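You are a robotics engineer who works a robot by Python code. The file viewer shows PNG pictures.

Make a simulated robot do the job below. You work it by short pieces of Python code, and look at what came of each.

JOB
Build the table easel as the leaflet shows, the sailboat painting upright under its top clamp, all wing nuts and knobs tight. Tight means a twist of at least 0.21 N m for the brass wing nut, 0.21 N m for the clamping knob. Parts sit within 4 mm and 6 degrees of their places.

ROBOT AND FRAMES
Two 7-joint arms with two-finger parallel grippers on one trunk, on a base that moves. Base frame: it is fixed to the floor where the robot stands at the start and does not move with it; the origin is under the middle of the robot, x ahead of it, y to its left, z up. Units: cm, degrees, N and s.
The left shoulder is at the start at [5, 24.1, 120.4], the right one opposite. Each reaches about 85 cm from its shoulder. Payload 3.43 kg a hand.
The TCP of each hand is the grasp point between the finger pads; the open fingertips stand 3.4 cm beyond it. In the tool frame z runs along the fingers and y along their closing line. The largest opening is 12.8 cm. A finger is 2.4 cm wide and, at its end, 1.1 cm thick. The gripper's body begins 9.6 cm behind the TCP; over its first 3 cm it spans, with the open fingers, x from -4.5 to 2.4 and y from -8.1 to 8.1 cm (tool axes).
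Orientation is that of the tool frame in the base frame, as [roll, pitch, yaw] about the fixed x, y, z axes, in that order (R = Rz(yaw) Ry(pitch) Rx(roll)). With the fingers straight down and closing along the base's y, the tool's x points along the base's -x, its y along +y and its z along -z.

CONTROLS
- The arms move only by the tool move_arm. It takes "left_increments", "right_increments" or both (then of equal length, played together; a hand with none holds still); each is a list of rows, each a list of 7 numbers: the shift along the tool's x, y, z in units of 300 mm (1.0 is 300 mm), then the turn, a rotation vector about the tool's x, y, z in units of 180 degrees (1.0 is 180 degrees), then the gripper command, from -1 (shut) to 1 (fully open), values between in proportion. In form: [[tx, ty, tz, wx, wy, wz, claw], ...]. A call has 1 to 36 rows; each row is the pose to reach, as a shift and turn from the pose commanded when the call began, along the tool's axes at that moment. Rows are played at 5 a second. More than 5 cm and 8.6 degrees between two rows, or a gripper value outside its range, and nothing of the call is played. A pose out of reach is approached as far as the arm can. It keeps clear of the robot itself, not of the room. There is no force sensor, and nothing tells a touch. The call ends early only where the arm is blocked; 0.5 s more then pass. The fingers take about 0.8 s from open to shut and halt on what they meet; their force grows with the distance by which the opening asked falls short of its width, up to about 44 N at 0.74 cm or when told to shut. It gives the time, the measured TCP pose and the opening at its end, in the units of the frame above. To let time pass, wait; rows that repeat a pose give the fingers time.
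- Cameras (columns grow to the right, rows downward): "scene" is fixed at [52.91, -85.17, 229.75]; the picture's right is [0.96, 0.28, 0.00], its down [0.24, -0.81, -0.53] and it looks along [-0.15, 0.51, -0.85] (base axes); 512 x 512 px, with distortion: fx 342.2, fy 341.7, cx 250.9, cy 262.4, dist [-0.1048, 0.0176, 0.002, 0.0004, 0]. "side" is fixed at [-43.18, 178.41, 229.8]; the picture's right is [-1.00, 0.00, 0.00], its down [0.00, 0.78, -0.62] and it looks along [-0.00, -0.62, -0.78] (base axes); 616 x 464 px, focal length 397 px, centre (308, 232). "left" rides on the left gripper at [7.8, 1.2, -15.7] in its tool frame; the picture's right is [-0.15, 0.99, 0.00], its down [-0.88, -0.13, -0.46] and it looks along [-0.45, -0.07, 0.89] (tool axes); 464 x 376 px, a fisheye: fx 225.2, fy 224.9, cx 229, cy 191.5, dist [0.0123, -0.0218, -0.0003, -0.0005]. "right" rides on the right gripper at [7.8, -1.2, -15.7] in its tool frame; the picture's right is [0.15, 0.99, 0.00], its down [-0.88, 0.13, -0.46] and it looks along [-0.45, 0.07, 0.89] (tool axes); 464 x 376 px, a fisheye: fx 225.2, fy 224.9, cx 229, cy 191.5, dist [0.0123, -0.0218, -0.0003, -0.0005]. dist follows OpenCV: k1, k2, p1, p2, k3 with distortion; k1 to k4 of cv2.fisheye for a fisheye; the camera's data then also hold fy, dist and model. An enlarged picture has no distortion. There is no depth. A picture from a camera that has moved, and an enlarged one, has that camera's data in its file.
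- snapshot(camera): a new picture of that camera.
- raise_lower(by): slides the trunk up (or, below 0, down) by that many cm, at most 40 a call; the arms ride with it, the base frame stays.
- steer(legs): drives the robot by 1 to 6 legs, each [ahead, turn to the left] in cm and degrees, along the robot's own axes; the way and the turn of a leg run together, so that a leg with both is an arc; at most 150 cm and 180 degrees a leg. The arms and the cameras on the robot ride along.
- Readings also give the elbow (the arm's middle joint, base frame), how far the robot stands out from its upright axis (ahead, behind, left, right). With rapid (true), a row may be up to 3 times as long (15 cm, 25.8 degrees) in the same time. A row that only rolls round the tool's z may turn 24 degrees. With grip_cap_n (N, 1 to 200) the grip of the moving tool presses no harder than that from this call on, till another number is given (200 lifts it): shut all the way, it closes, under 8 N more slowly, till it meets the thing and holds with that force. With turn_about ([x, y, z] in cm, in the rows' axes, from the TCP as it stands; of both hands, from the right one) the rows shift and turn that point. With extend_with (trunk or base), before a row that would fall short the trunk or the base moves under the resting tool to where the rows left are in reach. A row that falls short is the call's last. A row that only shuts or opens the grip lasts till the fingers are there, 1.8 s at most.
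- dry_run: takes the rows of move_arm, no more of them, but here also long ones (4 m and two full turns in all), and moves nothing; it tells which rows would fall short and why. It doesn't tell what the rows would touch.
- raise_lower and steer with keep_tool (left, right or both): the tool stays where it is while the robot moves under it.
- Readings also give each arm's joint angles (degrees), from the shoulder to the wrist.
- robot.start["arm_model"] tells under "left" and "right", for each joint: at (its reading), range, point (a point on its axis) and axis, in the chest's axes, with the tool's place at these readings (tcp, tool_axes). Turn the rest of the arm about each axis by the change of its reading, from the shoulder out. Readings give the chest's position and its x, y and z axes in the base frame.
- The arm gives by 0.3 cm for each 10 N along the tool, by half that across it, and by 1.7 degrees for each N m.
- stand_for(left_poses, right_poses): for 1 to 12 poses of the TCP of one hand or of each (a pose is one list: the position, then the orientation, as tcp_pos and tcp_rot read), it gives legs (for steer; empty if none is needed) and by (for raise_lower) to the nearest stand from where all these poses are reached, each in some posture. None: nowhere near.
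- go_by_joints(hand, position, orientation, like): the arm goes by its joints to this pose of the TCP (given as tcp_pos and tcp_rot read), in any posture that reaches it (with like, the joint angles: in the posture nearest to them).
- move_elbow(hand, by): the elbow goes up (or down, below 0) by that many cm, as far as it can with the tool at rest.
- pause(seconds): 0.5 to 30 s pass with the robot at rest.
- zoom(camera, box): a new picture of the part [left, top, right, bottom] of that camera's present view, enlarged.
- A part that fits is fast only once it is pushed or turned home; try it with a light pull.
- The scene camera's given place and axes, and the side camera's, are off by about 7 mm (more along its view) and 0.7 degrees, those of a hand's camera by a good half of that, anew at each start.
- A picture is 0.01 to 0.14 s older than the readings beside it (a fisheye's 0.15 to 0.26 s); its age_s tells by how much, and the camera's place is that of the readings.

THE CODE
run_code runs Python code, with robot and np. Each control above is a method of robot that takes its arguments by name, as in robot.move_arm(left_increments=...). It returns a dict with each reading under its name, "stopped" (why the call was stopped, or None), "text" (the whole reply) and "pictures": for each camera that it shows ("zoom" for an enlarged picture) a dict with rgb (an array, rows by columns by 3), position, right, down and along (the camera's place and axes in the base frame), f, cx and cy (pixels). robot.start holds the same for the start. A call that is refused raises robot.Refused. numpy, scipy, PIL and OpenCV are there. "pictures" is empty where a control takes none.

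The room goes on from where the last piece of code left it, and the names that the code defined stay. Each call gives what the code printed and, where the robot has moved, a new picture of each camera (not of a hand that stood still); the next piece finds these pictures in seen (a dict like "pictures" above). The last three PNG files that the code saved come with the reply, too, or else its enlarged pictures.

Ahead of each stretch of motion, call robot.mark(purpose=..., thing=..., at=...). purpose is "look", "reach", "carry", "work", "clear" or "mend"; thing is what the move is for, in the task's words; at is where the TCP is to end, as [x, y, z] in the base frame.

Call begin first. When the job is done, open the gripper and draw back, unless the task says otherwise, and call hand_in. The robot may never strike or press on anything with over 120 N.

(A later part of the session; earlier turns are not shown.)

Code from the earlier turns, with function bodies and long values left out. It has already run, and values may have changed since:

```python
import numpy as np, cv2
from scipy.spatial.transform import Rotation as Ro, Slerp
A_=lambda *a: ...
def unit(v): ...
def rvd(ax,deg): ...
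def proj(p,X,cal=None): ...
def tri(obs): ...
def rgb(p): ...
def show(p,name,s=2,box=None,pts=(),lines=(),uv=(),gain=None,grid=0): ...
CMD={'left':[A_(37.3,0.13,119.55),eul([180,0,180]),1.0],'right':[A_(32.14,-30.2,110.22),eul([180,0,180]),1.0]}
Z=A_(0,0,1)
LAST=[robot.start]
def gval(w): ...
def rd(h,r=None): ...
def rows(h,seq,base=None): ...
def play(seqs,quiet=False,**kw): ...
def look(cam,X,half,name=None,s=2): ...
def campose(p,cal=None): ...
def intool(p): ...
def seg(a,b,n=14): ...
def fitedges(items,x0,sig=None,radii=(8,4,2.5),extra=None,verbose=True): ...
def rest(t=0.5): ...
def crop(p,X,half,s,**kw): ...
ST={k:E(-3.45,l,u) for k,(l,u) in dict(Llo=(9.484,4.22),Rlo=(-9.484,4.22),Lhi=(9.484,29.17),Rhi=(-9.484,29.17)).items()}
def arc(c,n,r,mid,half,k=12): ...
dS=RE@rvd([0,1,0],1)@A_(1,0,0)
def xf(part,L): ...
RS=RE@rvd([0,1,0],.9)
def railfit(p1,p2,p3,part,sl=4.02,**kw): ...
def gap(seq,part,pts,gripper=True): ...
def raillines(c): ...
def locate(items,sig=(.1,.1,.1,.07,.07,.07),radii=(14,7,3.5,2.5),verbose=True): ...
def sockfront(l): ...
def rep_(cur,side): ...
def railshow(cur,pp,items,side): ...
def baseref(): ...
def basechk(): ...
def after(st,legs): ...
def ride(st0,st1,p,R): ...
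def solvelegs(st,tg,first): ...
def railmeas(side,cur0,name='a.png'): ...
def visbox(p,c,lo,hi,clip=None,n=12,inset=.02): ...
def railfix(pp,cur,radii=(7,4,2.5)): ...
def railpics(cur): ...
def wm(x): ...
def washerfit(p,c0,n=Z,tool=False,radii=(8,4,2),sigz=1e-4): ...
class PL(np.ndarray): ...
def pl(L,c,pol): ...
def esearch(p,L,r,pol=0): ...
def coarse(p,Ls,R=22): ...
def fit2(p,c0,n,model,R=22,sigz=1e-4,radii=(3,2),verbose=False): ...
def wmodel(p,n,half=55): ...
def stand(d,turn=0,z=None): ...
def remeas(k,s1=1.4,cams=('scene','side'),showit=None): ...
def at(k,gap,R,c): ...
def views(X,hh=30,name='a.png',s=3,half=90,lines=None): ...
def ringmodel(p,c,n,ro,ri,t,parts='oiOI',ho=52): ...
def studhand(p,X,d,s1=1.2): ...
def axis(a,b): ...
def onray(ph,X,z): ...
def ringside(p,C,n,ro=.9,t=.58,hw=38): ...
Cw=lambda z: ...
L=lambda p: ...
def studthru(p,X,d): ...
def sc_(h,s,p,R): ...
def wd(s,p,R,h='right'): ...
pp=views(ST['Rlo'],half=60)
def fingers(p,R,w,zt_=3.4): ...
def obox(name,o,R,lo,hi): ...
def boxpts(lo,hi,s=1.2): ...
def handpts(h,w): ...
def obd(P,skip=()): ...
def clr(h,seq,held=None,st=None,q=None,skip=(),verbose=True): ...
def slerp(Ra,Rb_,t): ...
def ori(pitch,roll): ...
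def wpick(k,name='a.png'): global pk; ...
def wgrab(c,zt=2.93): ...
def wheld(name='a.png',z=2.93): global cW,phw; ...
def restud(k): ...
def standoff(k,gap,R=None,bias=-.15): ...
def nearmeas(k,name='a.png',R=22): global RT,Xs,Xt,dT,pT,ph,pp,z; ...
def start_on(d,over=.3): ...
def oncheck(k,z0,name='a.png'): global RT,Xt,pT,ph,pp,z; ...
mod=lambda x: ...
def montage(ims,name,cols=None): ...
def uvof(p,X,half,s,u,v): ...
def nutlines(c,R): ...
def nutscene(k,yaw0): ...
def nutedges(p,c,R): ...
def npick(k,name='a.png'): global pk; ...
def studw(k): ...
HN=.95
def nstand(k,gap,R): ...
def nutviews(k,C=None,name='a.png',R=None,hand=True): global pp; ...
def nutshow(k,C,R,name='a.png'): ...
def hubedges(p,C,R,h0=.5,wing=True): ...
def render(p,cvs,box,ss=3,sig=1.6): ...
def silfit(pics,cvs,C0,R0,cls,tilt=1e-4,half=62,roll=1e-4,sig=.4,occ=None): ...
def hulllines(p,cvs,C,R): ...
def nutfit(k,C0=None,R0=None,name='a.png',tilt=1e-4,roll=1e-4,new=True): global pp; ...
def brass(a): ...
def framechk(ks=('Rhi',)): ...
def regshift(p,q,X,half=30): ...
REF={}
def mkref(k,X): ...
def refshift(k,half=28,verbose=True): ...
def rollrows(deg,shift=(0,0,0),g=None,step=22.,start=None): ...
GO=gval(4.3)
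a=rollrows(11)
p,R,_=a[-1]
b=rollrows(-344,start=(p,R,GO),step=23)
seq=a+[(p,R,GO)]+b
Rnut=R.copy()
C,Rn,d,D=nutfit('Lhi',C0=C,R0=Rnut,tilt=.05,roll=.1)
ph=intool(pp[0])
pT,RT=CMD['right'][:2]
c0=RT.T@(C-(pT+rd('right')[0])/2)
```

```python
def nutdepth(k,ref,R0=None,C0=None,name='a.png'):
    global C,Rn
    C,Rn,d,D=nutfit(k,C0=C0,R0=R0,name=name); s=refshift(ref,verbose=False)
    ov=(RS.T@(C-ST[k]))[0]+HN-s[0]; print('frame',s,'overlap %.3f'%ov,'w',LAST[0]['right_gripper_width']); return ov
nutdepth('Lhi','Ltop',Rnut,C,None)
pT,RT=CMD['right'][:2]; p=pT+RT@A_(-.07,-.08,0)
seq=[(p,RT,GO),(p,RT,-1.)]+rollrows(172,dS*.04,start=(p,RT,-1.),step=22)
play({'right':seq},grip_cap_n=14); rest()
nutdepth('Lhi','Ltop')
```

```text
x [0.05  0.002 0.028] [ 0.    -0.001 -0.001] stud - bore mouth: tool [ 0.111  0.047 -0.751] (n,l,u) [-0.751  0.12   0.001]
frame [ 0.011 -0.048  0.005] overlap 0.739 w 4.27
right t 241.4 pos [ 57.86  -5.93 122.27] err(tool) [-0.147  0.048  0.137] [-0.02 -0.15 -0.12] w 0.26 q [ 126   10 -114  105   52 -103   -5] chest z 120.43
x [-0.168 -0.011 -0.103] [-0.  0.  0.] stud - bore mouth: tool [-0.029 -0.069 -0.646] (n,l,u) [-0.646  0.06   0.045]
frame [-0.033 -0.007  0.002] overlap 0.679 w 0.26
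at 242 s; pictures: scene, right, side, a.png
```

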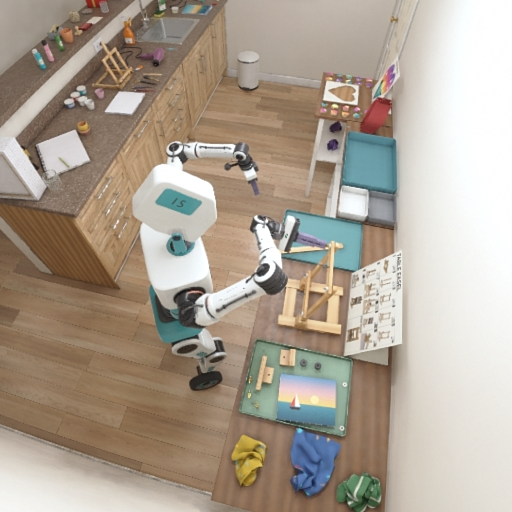

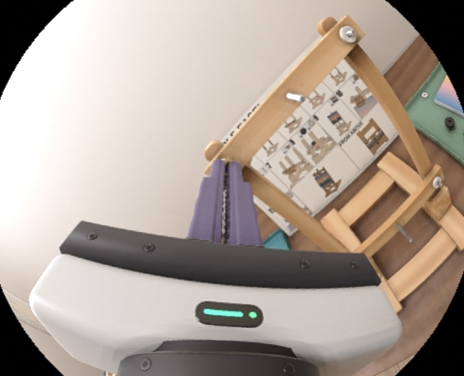

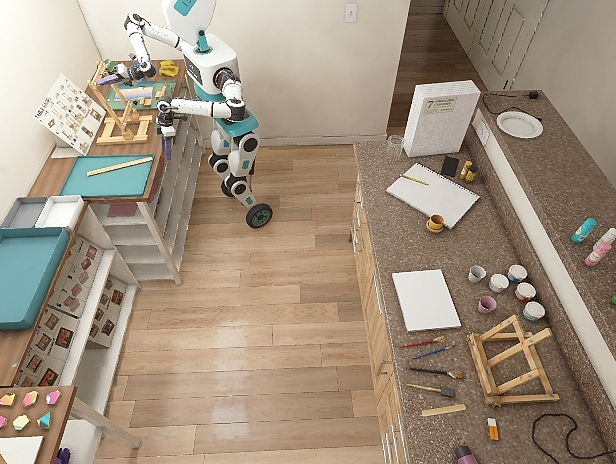

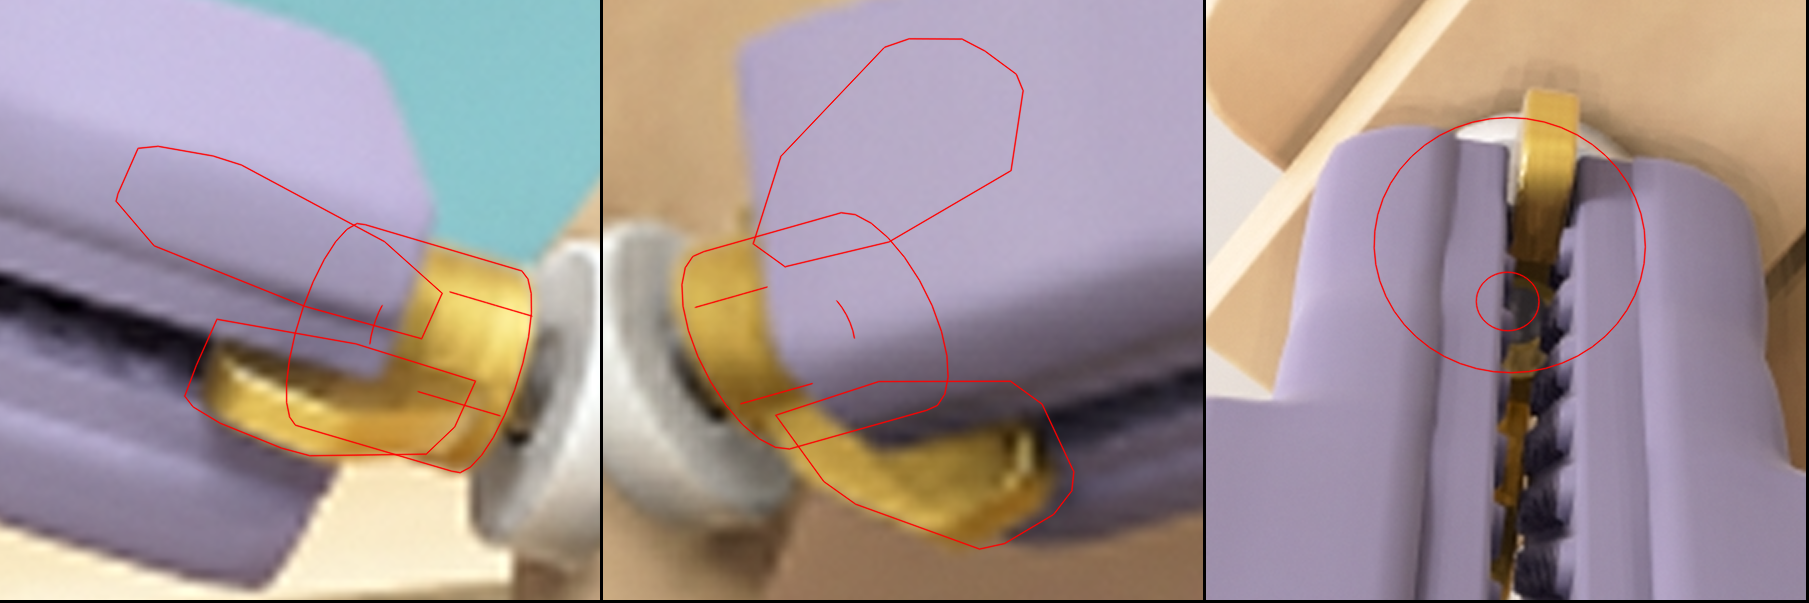

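```python
def gapedges(p,Wc,Hc):
    o=campose(p)[0]; v=unit(o-Wc); s=unit(v-dS*(v@dS)); t=np.cross(dS,s); t*=-np.sign(t[2]) if p['cam']=='side' else -np.sign(t[1])
    L=[arc(Wc+dS*.02,dS,.89,unit(-s*.75+t*.66),22,8),arc(Wc+dS*.55,dS,.9,s,45,10),arc(Wc+dS*.02,dS,.89,s,45,10)]
    L+=[seg(Wc+sg*t*.9+dS*.08,Wc+sg*t*.9+dS*.5,5) for sg in (1,-1)]
    return L+[arc(Hc-dS*.02,dS,.595,s,60,14)]
def gapfit(k,g0=.25,name='a.png',new=False,s0=None):
    P=[look('scene',ST[k]+dS*.8,14),look('side',ST[k]+dS*.8,12)] if new else pp[1:]
    W0=ST[k]+RS@A_(.95,0,-.04)+(0 if s0 is None else RS@s0)
    f=lambda x:(W0+RS@x[:3],W0+RS@(x[:3]+[-x[3],0,.04]))
    x=fitedges([(p,lambda x,p=p:gapedges(p,*f(x))) for p in P],[0,0,0,g0],sig=[.3,.3,.1,.3],radii=(4,2.5),verbose=False)
    print('washer',x[:3],'gap %.3f'%x[3])
    if name: montage([crop(p,ST[k]+dS*.8,45,10,lines=gapedges(p,*f(x))) for p in P],name)
    return x
x=gapfit('Lhi',new=True,s0=A_(-.05,-.06,0))
```

```text
washer [ 0.001 -0.012 -0.04 ] gap 0.215
at 242 s; pictures: a.png
```

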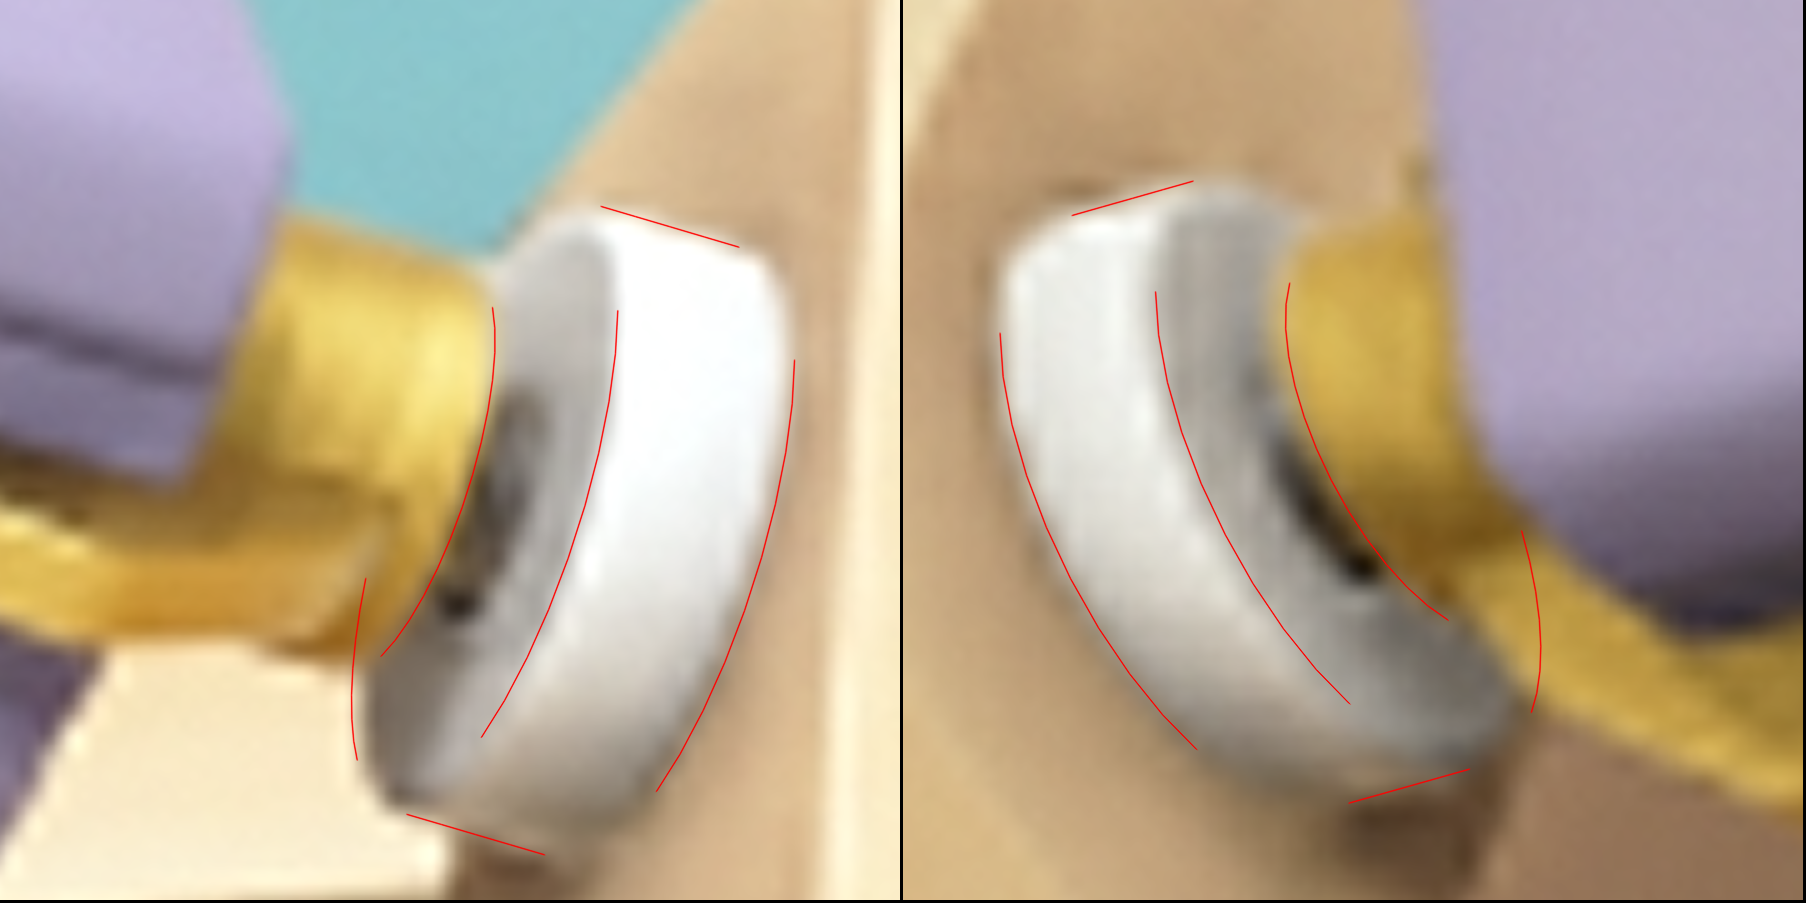

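```python
play({'right':rollrows(172,dS*.08,step=22)}); rest()
s=refshift('Ltop'); x=gapfit('Lhi',.17,new=True,s0=s+[0,-.06,0])
```

```text
right t 244.1 pos [ 58.    -5.97 122.45] err(tool) [-0.018  0.1    0.149] [0.21 0.07 0.  ] w 0.26 q [ 117   13 -105  104   44 -110  161] chest z 120.47
Ltop shift (n,l,u) [ 0.028 -0.097  0.051] [0.97, 0.99] 0.0
washer [-0.009  0.001 -0.03 ] gap 0.170
at 245 s; pictures: scene, right, side, a.png
```

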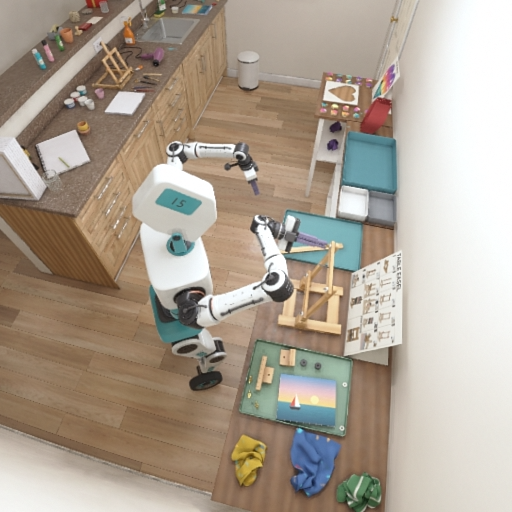

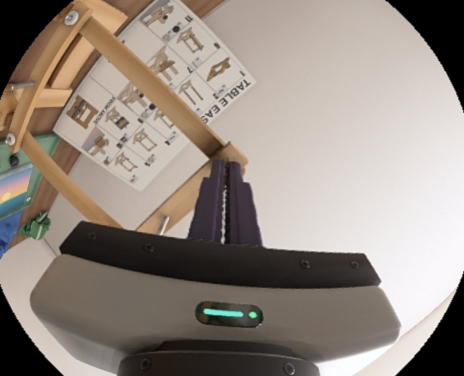

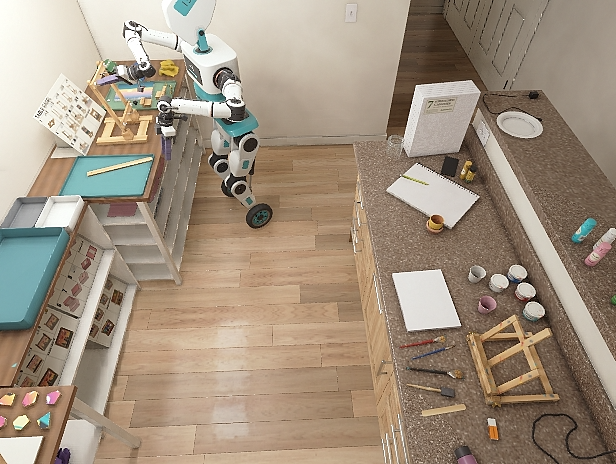

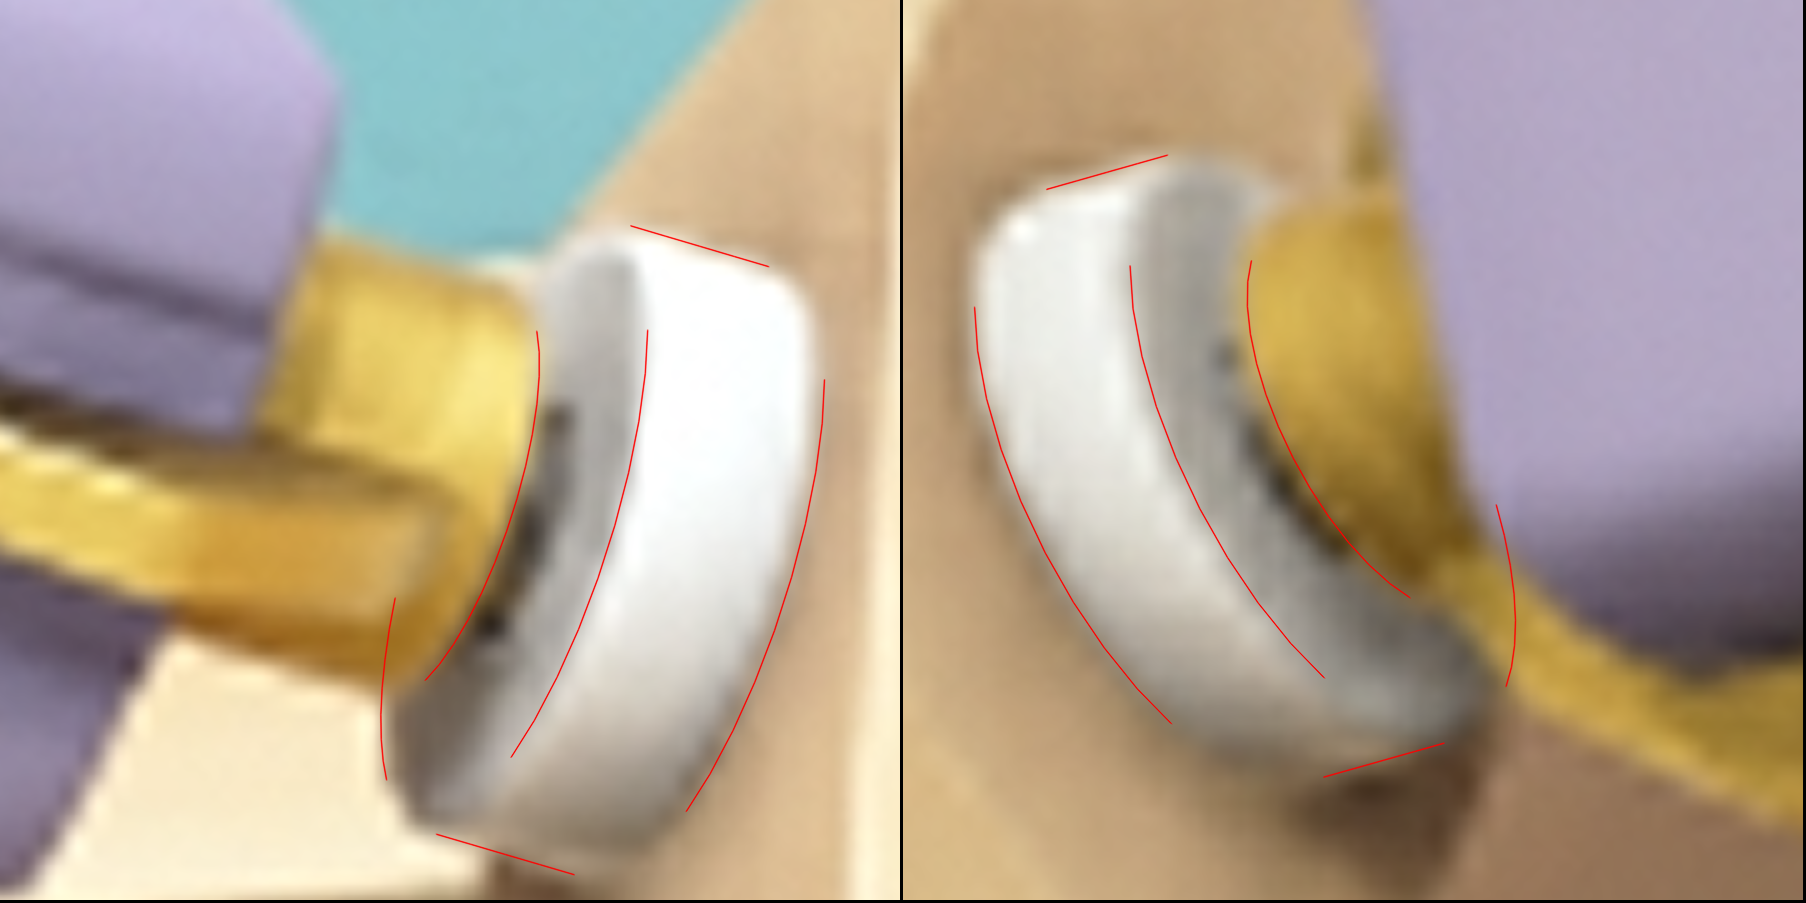

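```python
def cycle(fwd=344,back=344,adv=.1,shift=(0,0,0),gopen=None,**kw):
    p,R,_=CMD['right']; go_=GO if gopen is None else gopen
    b=rollrows(-back,shift,start=(p,R,go_),step=23.5); p2,R2,_=b[-1]
    seq=[(p,R,go_)]+b+[(p2,R2,-1.)]+(rollrows(fwd,dS*adv,start=(p2,R2,-1.),step=23.5) if fwd else [])
    return play({'right':seq},**kw)
cycle(); rest()
s=refshift('Ltop'); x=gapfit('Lhi',.08,new=True,s0=s+[0,-.06,0])
```

```text
right t 254.5 pos [ 57.99  -5.96 122.41] err(tool) [0.017 0.075 0.049] [ 0.07 -0.3   0.42] w 1.11 q [ 119   12 -107  104   46 -108  163] chest z 120.39
Ltop shift (n,l,u) [-0.19  -0.016 -0.005] [0.98, 0.97] 0.2
washer [-0.021  0.015 -0.045] gap 0.061
at 255 s; pictures: scene, right, side, a.png
```

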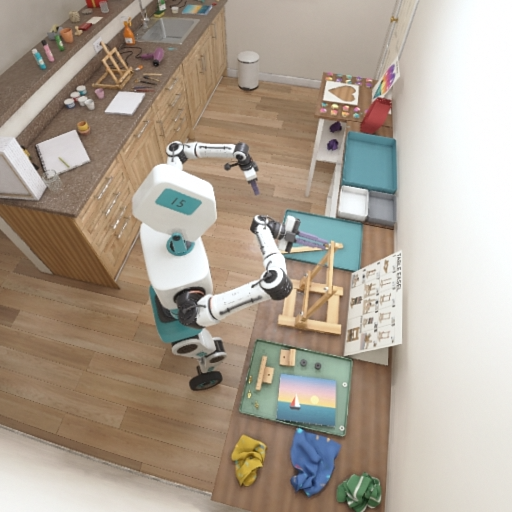

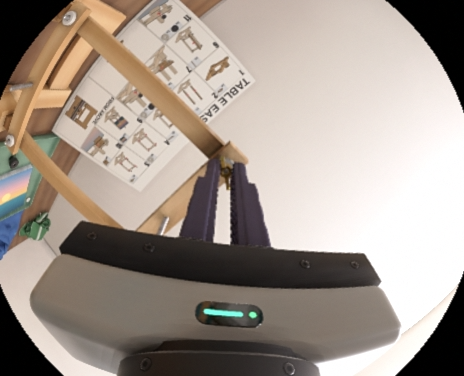

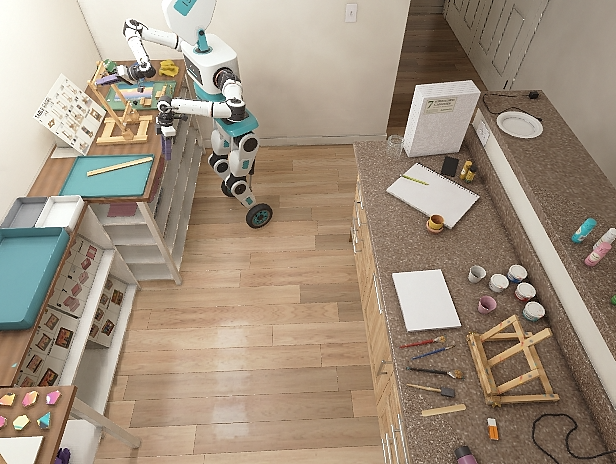

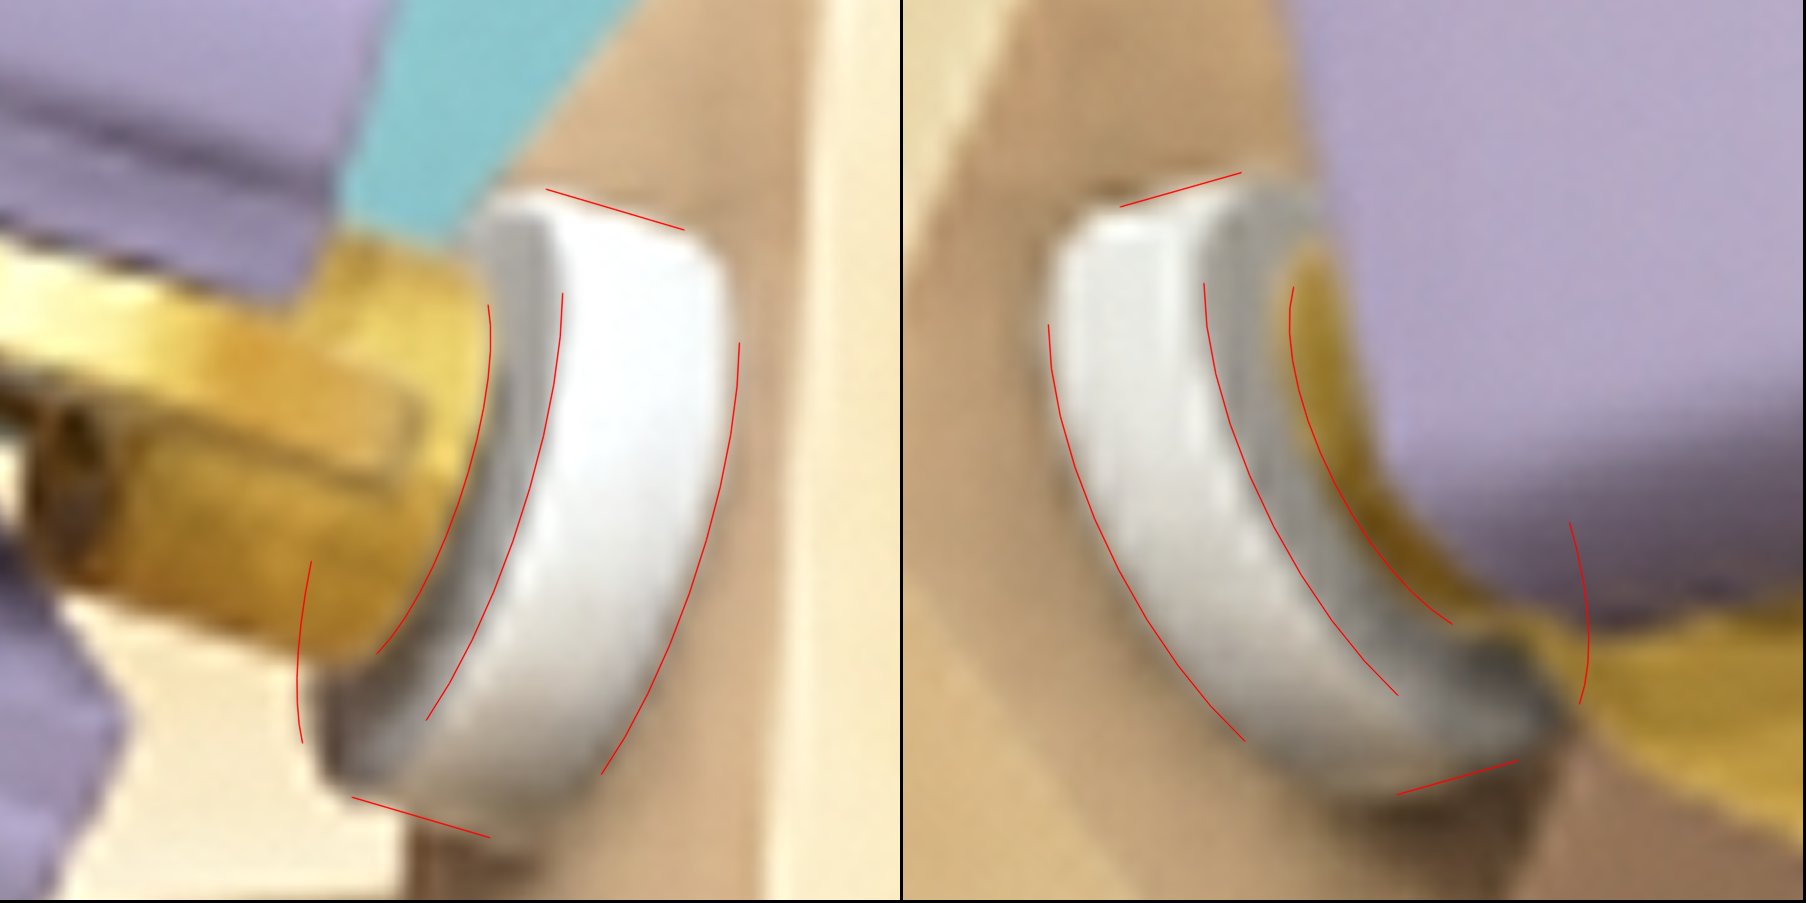

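```python
pp=[look('right',ST['Lhi'],24),look('scene',ST['Lhi'],14),look('side',ST['Lhi'],12)]
ph=intool(pp[0]); pT,RT=CMD['right'][:2]
Cn=ST['Lhi']+RS@(s+[-.06,-.06,0]); c0=RT.T@(Cn-(pT+rd('right')[0])/2); print(c0)
F=fingers((pT+rd('right')[0])/2,RT,1.11,3.37)
montage([crop(ph,c0,200,1.6),crop(pp[1],ST['Lhi']-dS*.5,70,4.6,lines=F),crop(pp[2],ST['Lhi']-dS*.5,70,4.6,lines=F)],'a.png')
```

```text
[0.199 0.008 3.38 ]
at 255 s; pictures: a.png
```

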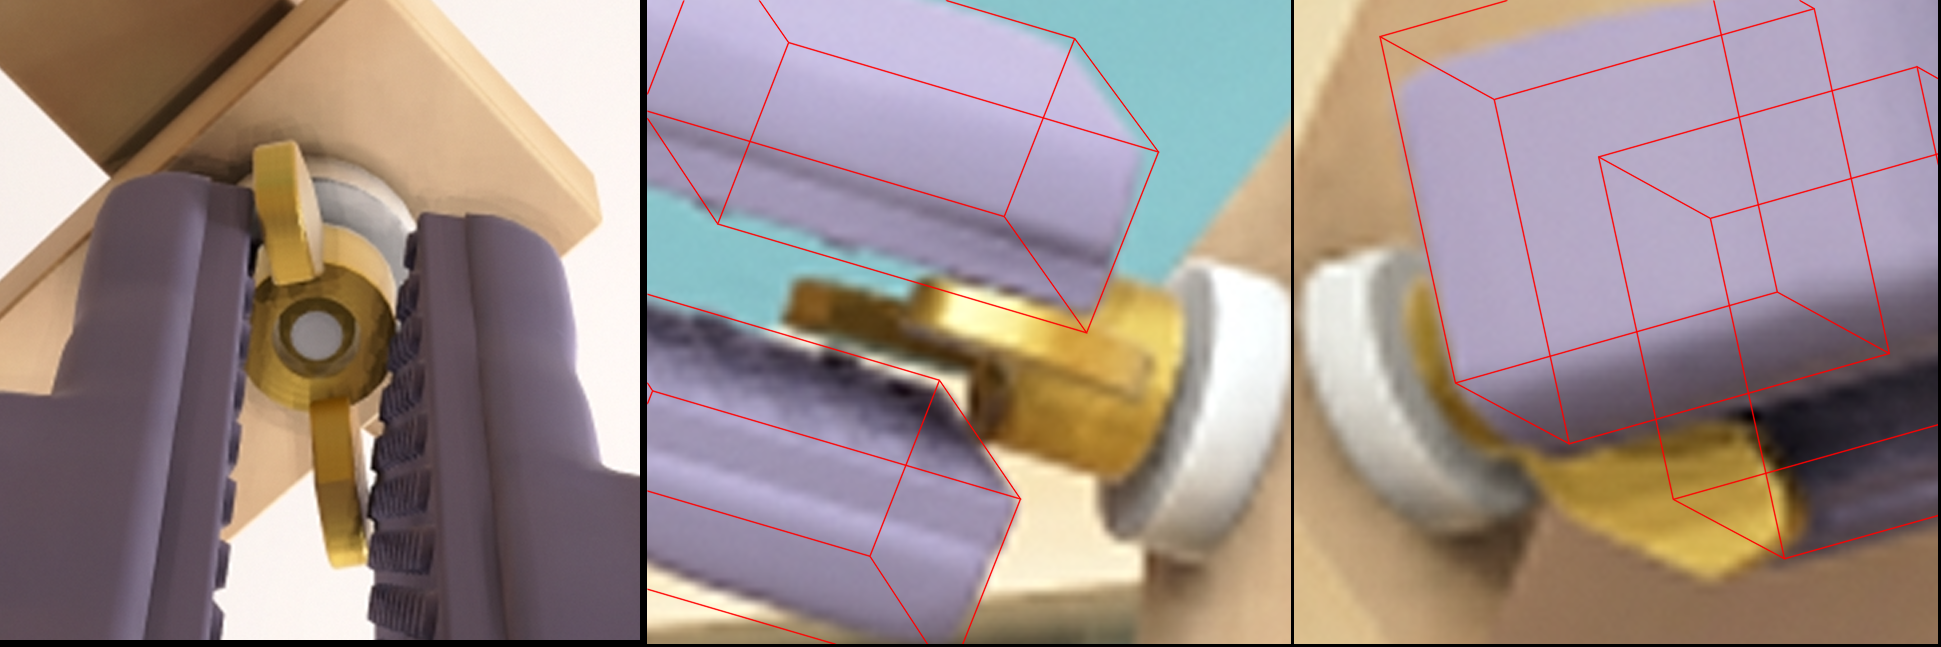

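```python
cycle(fwd=0,shift=-dS*.15); rest(); print('w',LAST[0]['right_gripper_width'])
def snug(maxdeg,step=46,wlim=.55,adv=.1):
    done=0
    while done<maxdeg-1:
        a=min(step,maxdeg-done); r=play({'right':rollrows(a,dS*adv*a/360,step=23.5)},quiet=True); done+=a
        p,R=rd('right'); e=np.degrees(Ro.from_matrix(CMD['right'][1].T@R).as_rotvec())
        w=r['right_gripper_width']; print(done,'w',w,'roll err',e[2].round(2),'q7',round(r['right_joint angles'][6]),'t',r['clock'])
        if w>wlim: return True,done
    return False,done
if LAST[0]['right_gripper_width']<.5: print(snug(344)); rest()
s=refshift('Ltop'); x=gapfit('Lhi',.03,new=True,s0=s+[0,-.06,0],name='b.png')
def closeup(k,name='a.png'):
    global pp
    pp=[look('right',ST[k],24),look('scene',ST[k],14),look('side',ST[k],12)]
    montage([crop(intool(pp[0]),A_(0,0,3.5),200,1.6),crop(pp[1],ST[k]-dS*.2,70,4.6),crop(pp[2],ST[k]-dS*.2,70,4.6)],name)
closeup('Lhi')
```

```text
right t 261.9 pos [ 57.98  -5.91 122.33] err(tool) [0.114 0.014 0.211] [ 0.12  0.19 -0.17] w 0.25 q [ 144   -2 -132  105   69  -84 -166] chest z 120.6
w 0.24
46 w 0.25 roll err 0.1 q7 -122 t 263.2
92 w 0.25 roll err -0.18 q7 -79 t 264.0
138 w 0.25 roll err 0.22 q7 -37 t 264.9
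184 w 0.25 roll err 0.14 q7 6 t 265.7
230 w 0.25 roll err 0.1 q7 52 t 266.6
276 w 0.25 roll err -0.18 q7 99 t 267.5
322 w 0.25 roll err -0.18 q7 144 t 268.4
344 w 0.25 roll err -0.09 q7 163 t 269.1
(False, 344)
Ltop shift (n,l,u) [ 0.008 -0.231  0.046] [0.87, 0.99] 0.2
washer [-0.006 -0.01  -0.043] gap -0.063
at 270 s; pictures: scene, right, side, b.png, a.png
```

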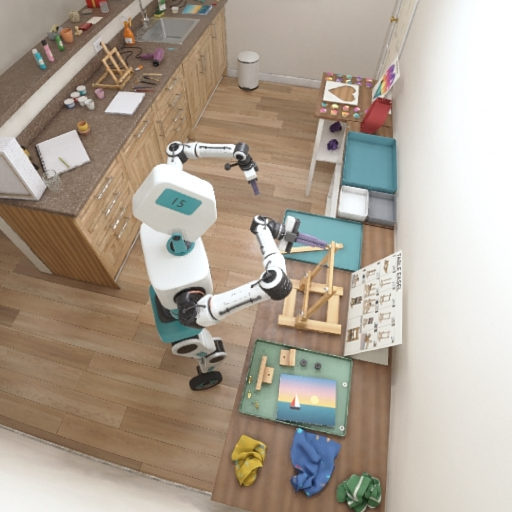

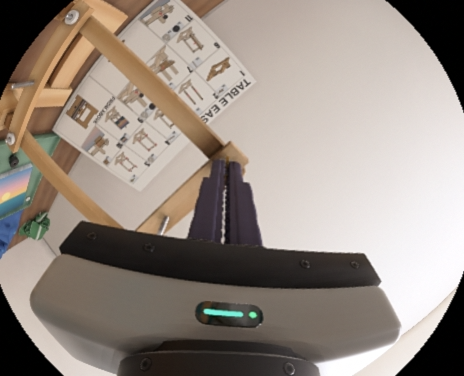

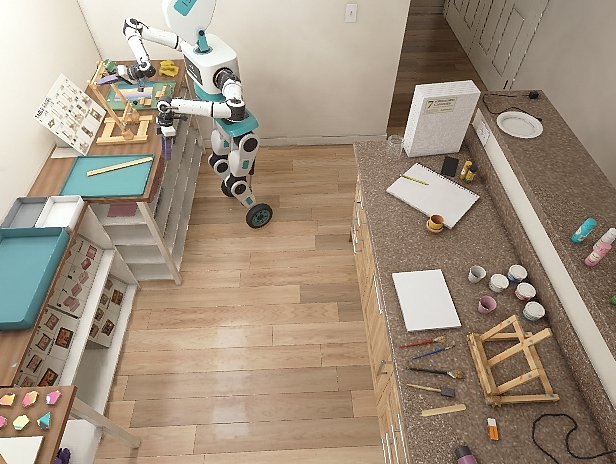

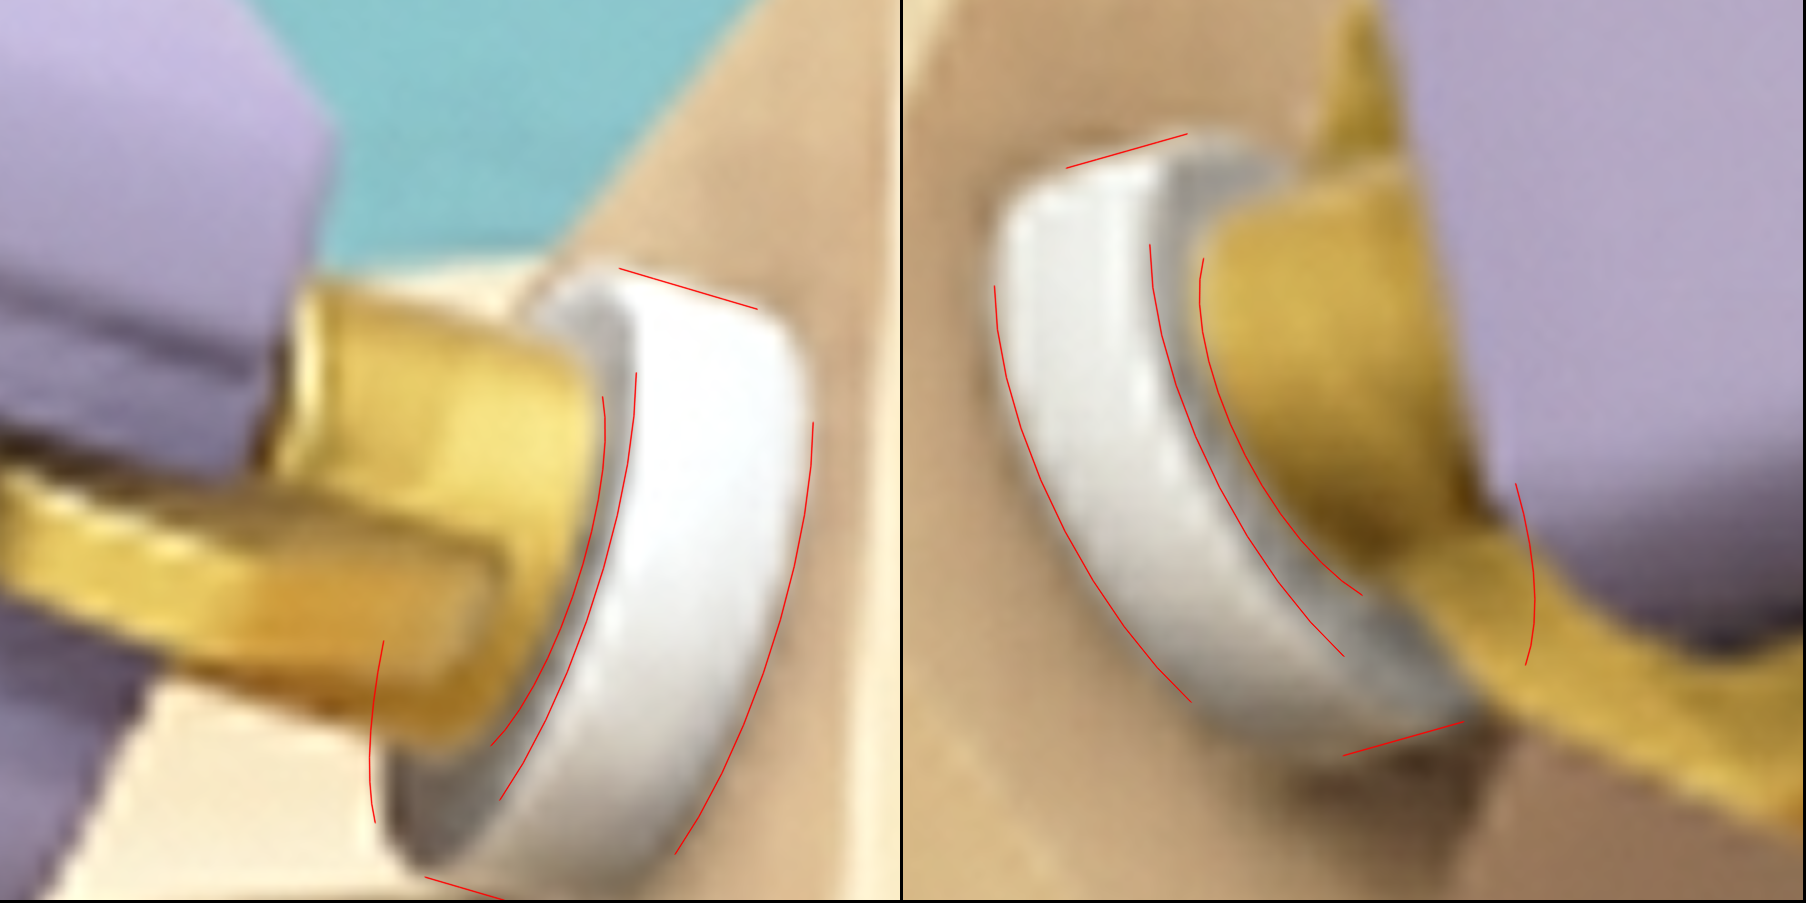

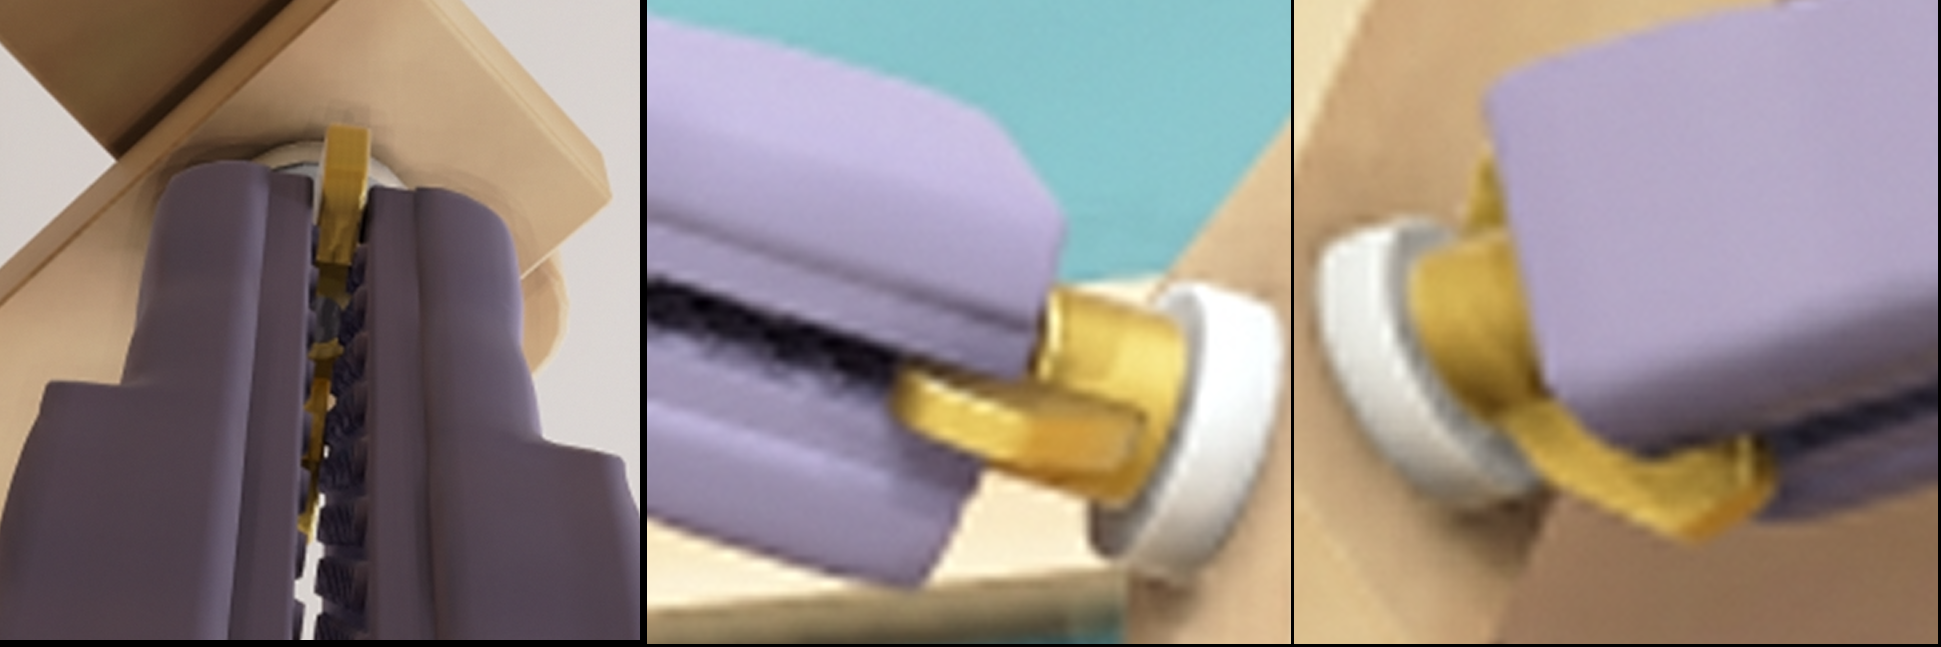

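```python
cycle(fwd=0,shift=RS@A_(0,.06,-.02)); rest(); print('w',LAST[0]['right_gripper_width'])
s=refshift('Ltop')
if LAST[0]['right_gripper_width']<.5: print(snug(344,adv=.05)); rest()
s=refshift('Ltop'); refshift('Rtop'); x=gapfit('Lhi',-.03,new=True,s0=s+[0,-.06,0],name='b.png')
closeup('Lhi')
```

```text
right t 277.3 pos [ 57.86  -5.84 122.23] err(tool) [ 0.173 -0.073  0.028] [0.2  0.06 0.06] w 0.25 q [ 144   -2 -133  104   70  -83 -166] chest z 120.53
w 0.27
Ltop shift (n,l,u) [ 0.026 -0.13   0.011] [0.94, 0.99] 0.2
46 w 0.27 roll err 0.01 q7 -122 t 278.7
92 w 0.27 roll err 0.29 q7 -79 t 279.8
138 w 0.27 roll err -0.06 q7 -37 t 280.7
184 w 0.27 roll err 0.46 q7 6 t 281.6
230 w 0.27 roll err -0.02 q7 53 t 282.4
276 w 0.37 roll err -0.47 q7 97 t 283.6
322 w 0.9 roll err -0.7 q7 141 t 284.7
(True, 322)
Ltop shift (n,l,u) [ 0.043 -0.09   0.065] [0.98, 0.99] 0.1
Rtop shift (n,l,u) [-0.001 -0.039  0.002] [0.95, 0.98] 0.0
washer [-0.011 -0.013 -0.031] gap -0.132
at 285 s; pictures: scene, right, side, b.png, a.png
```

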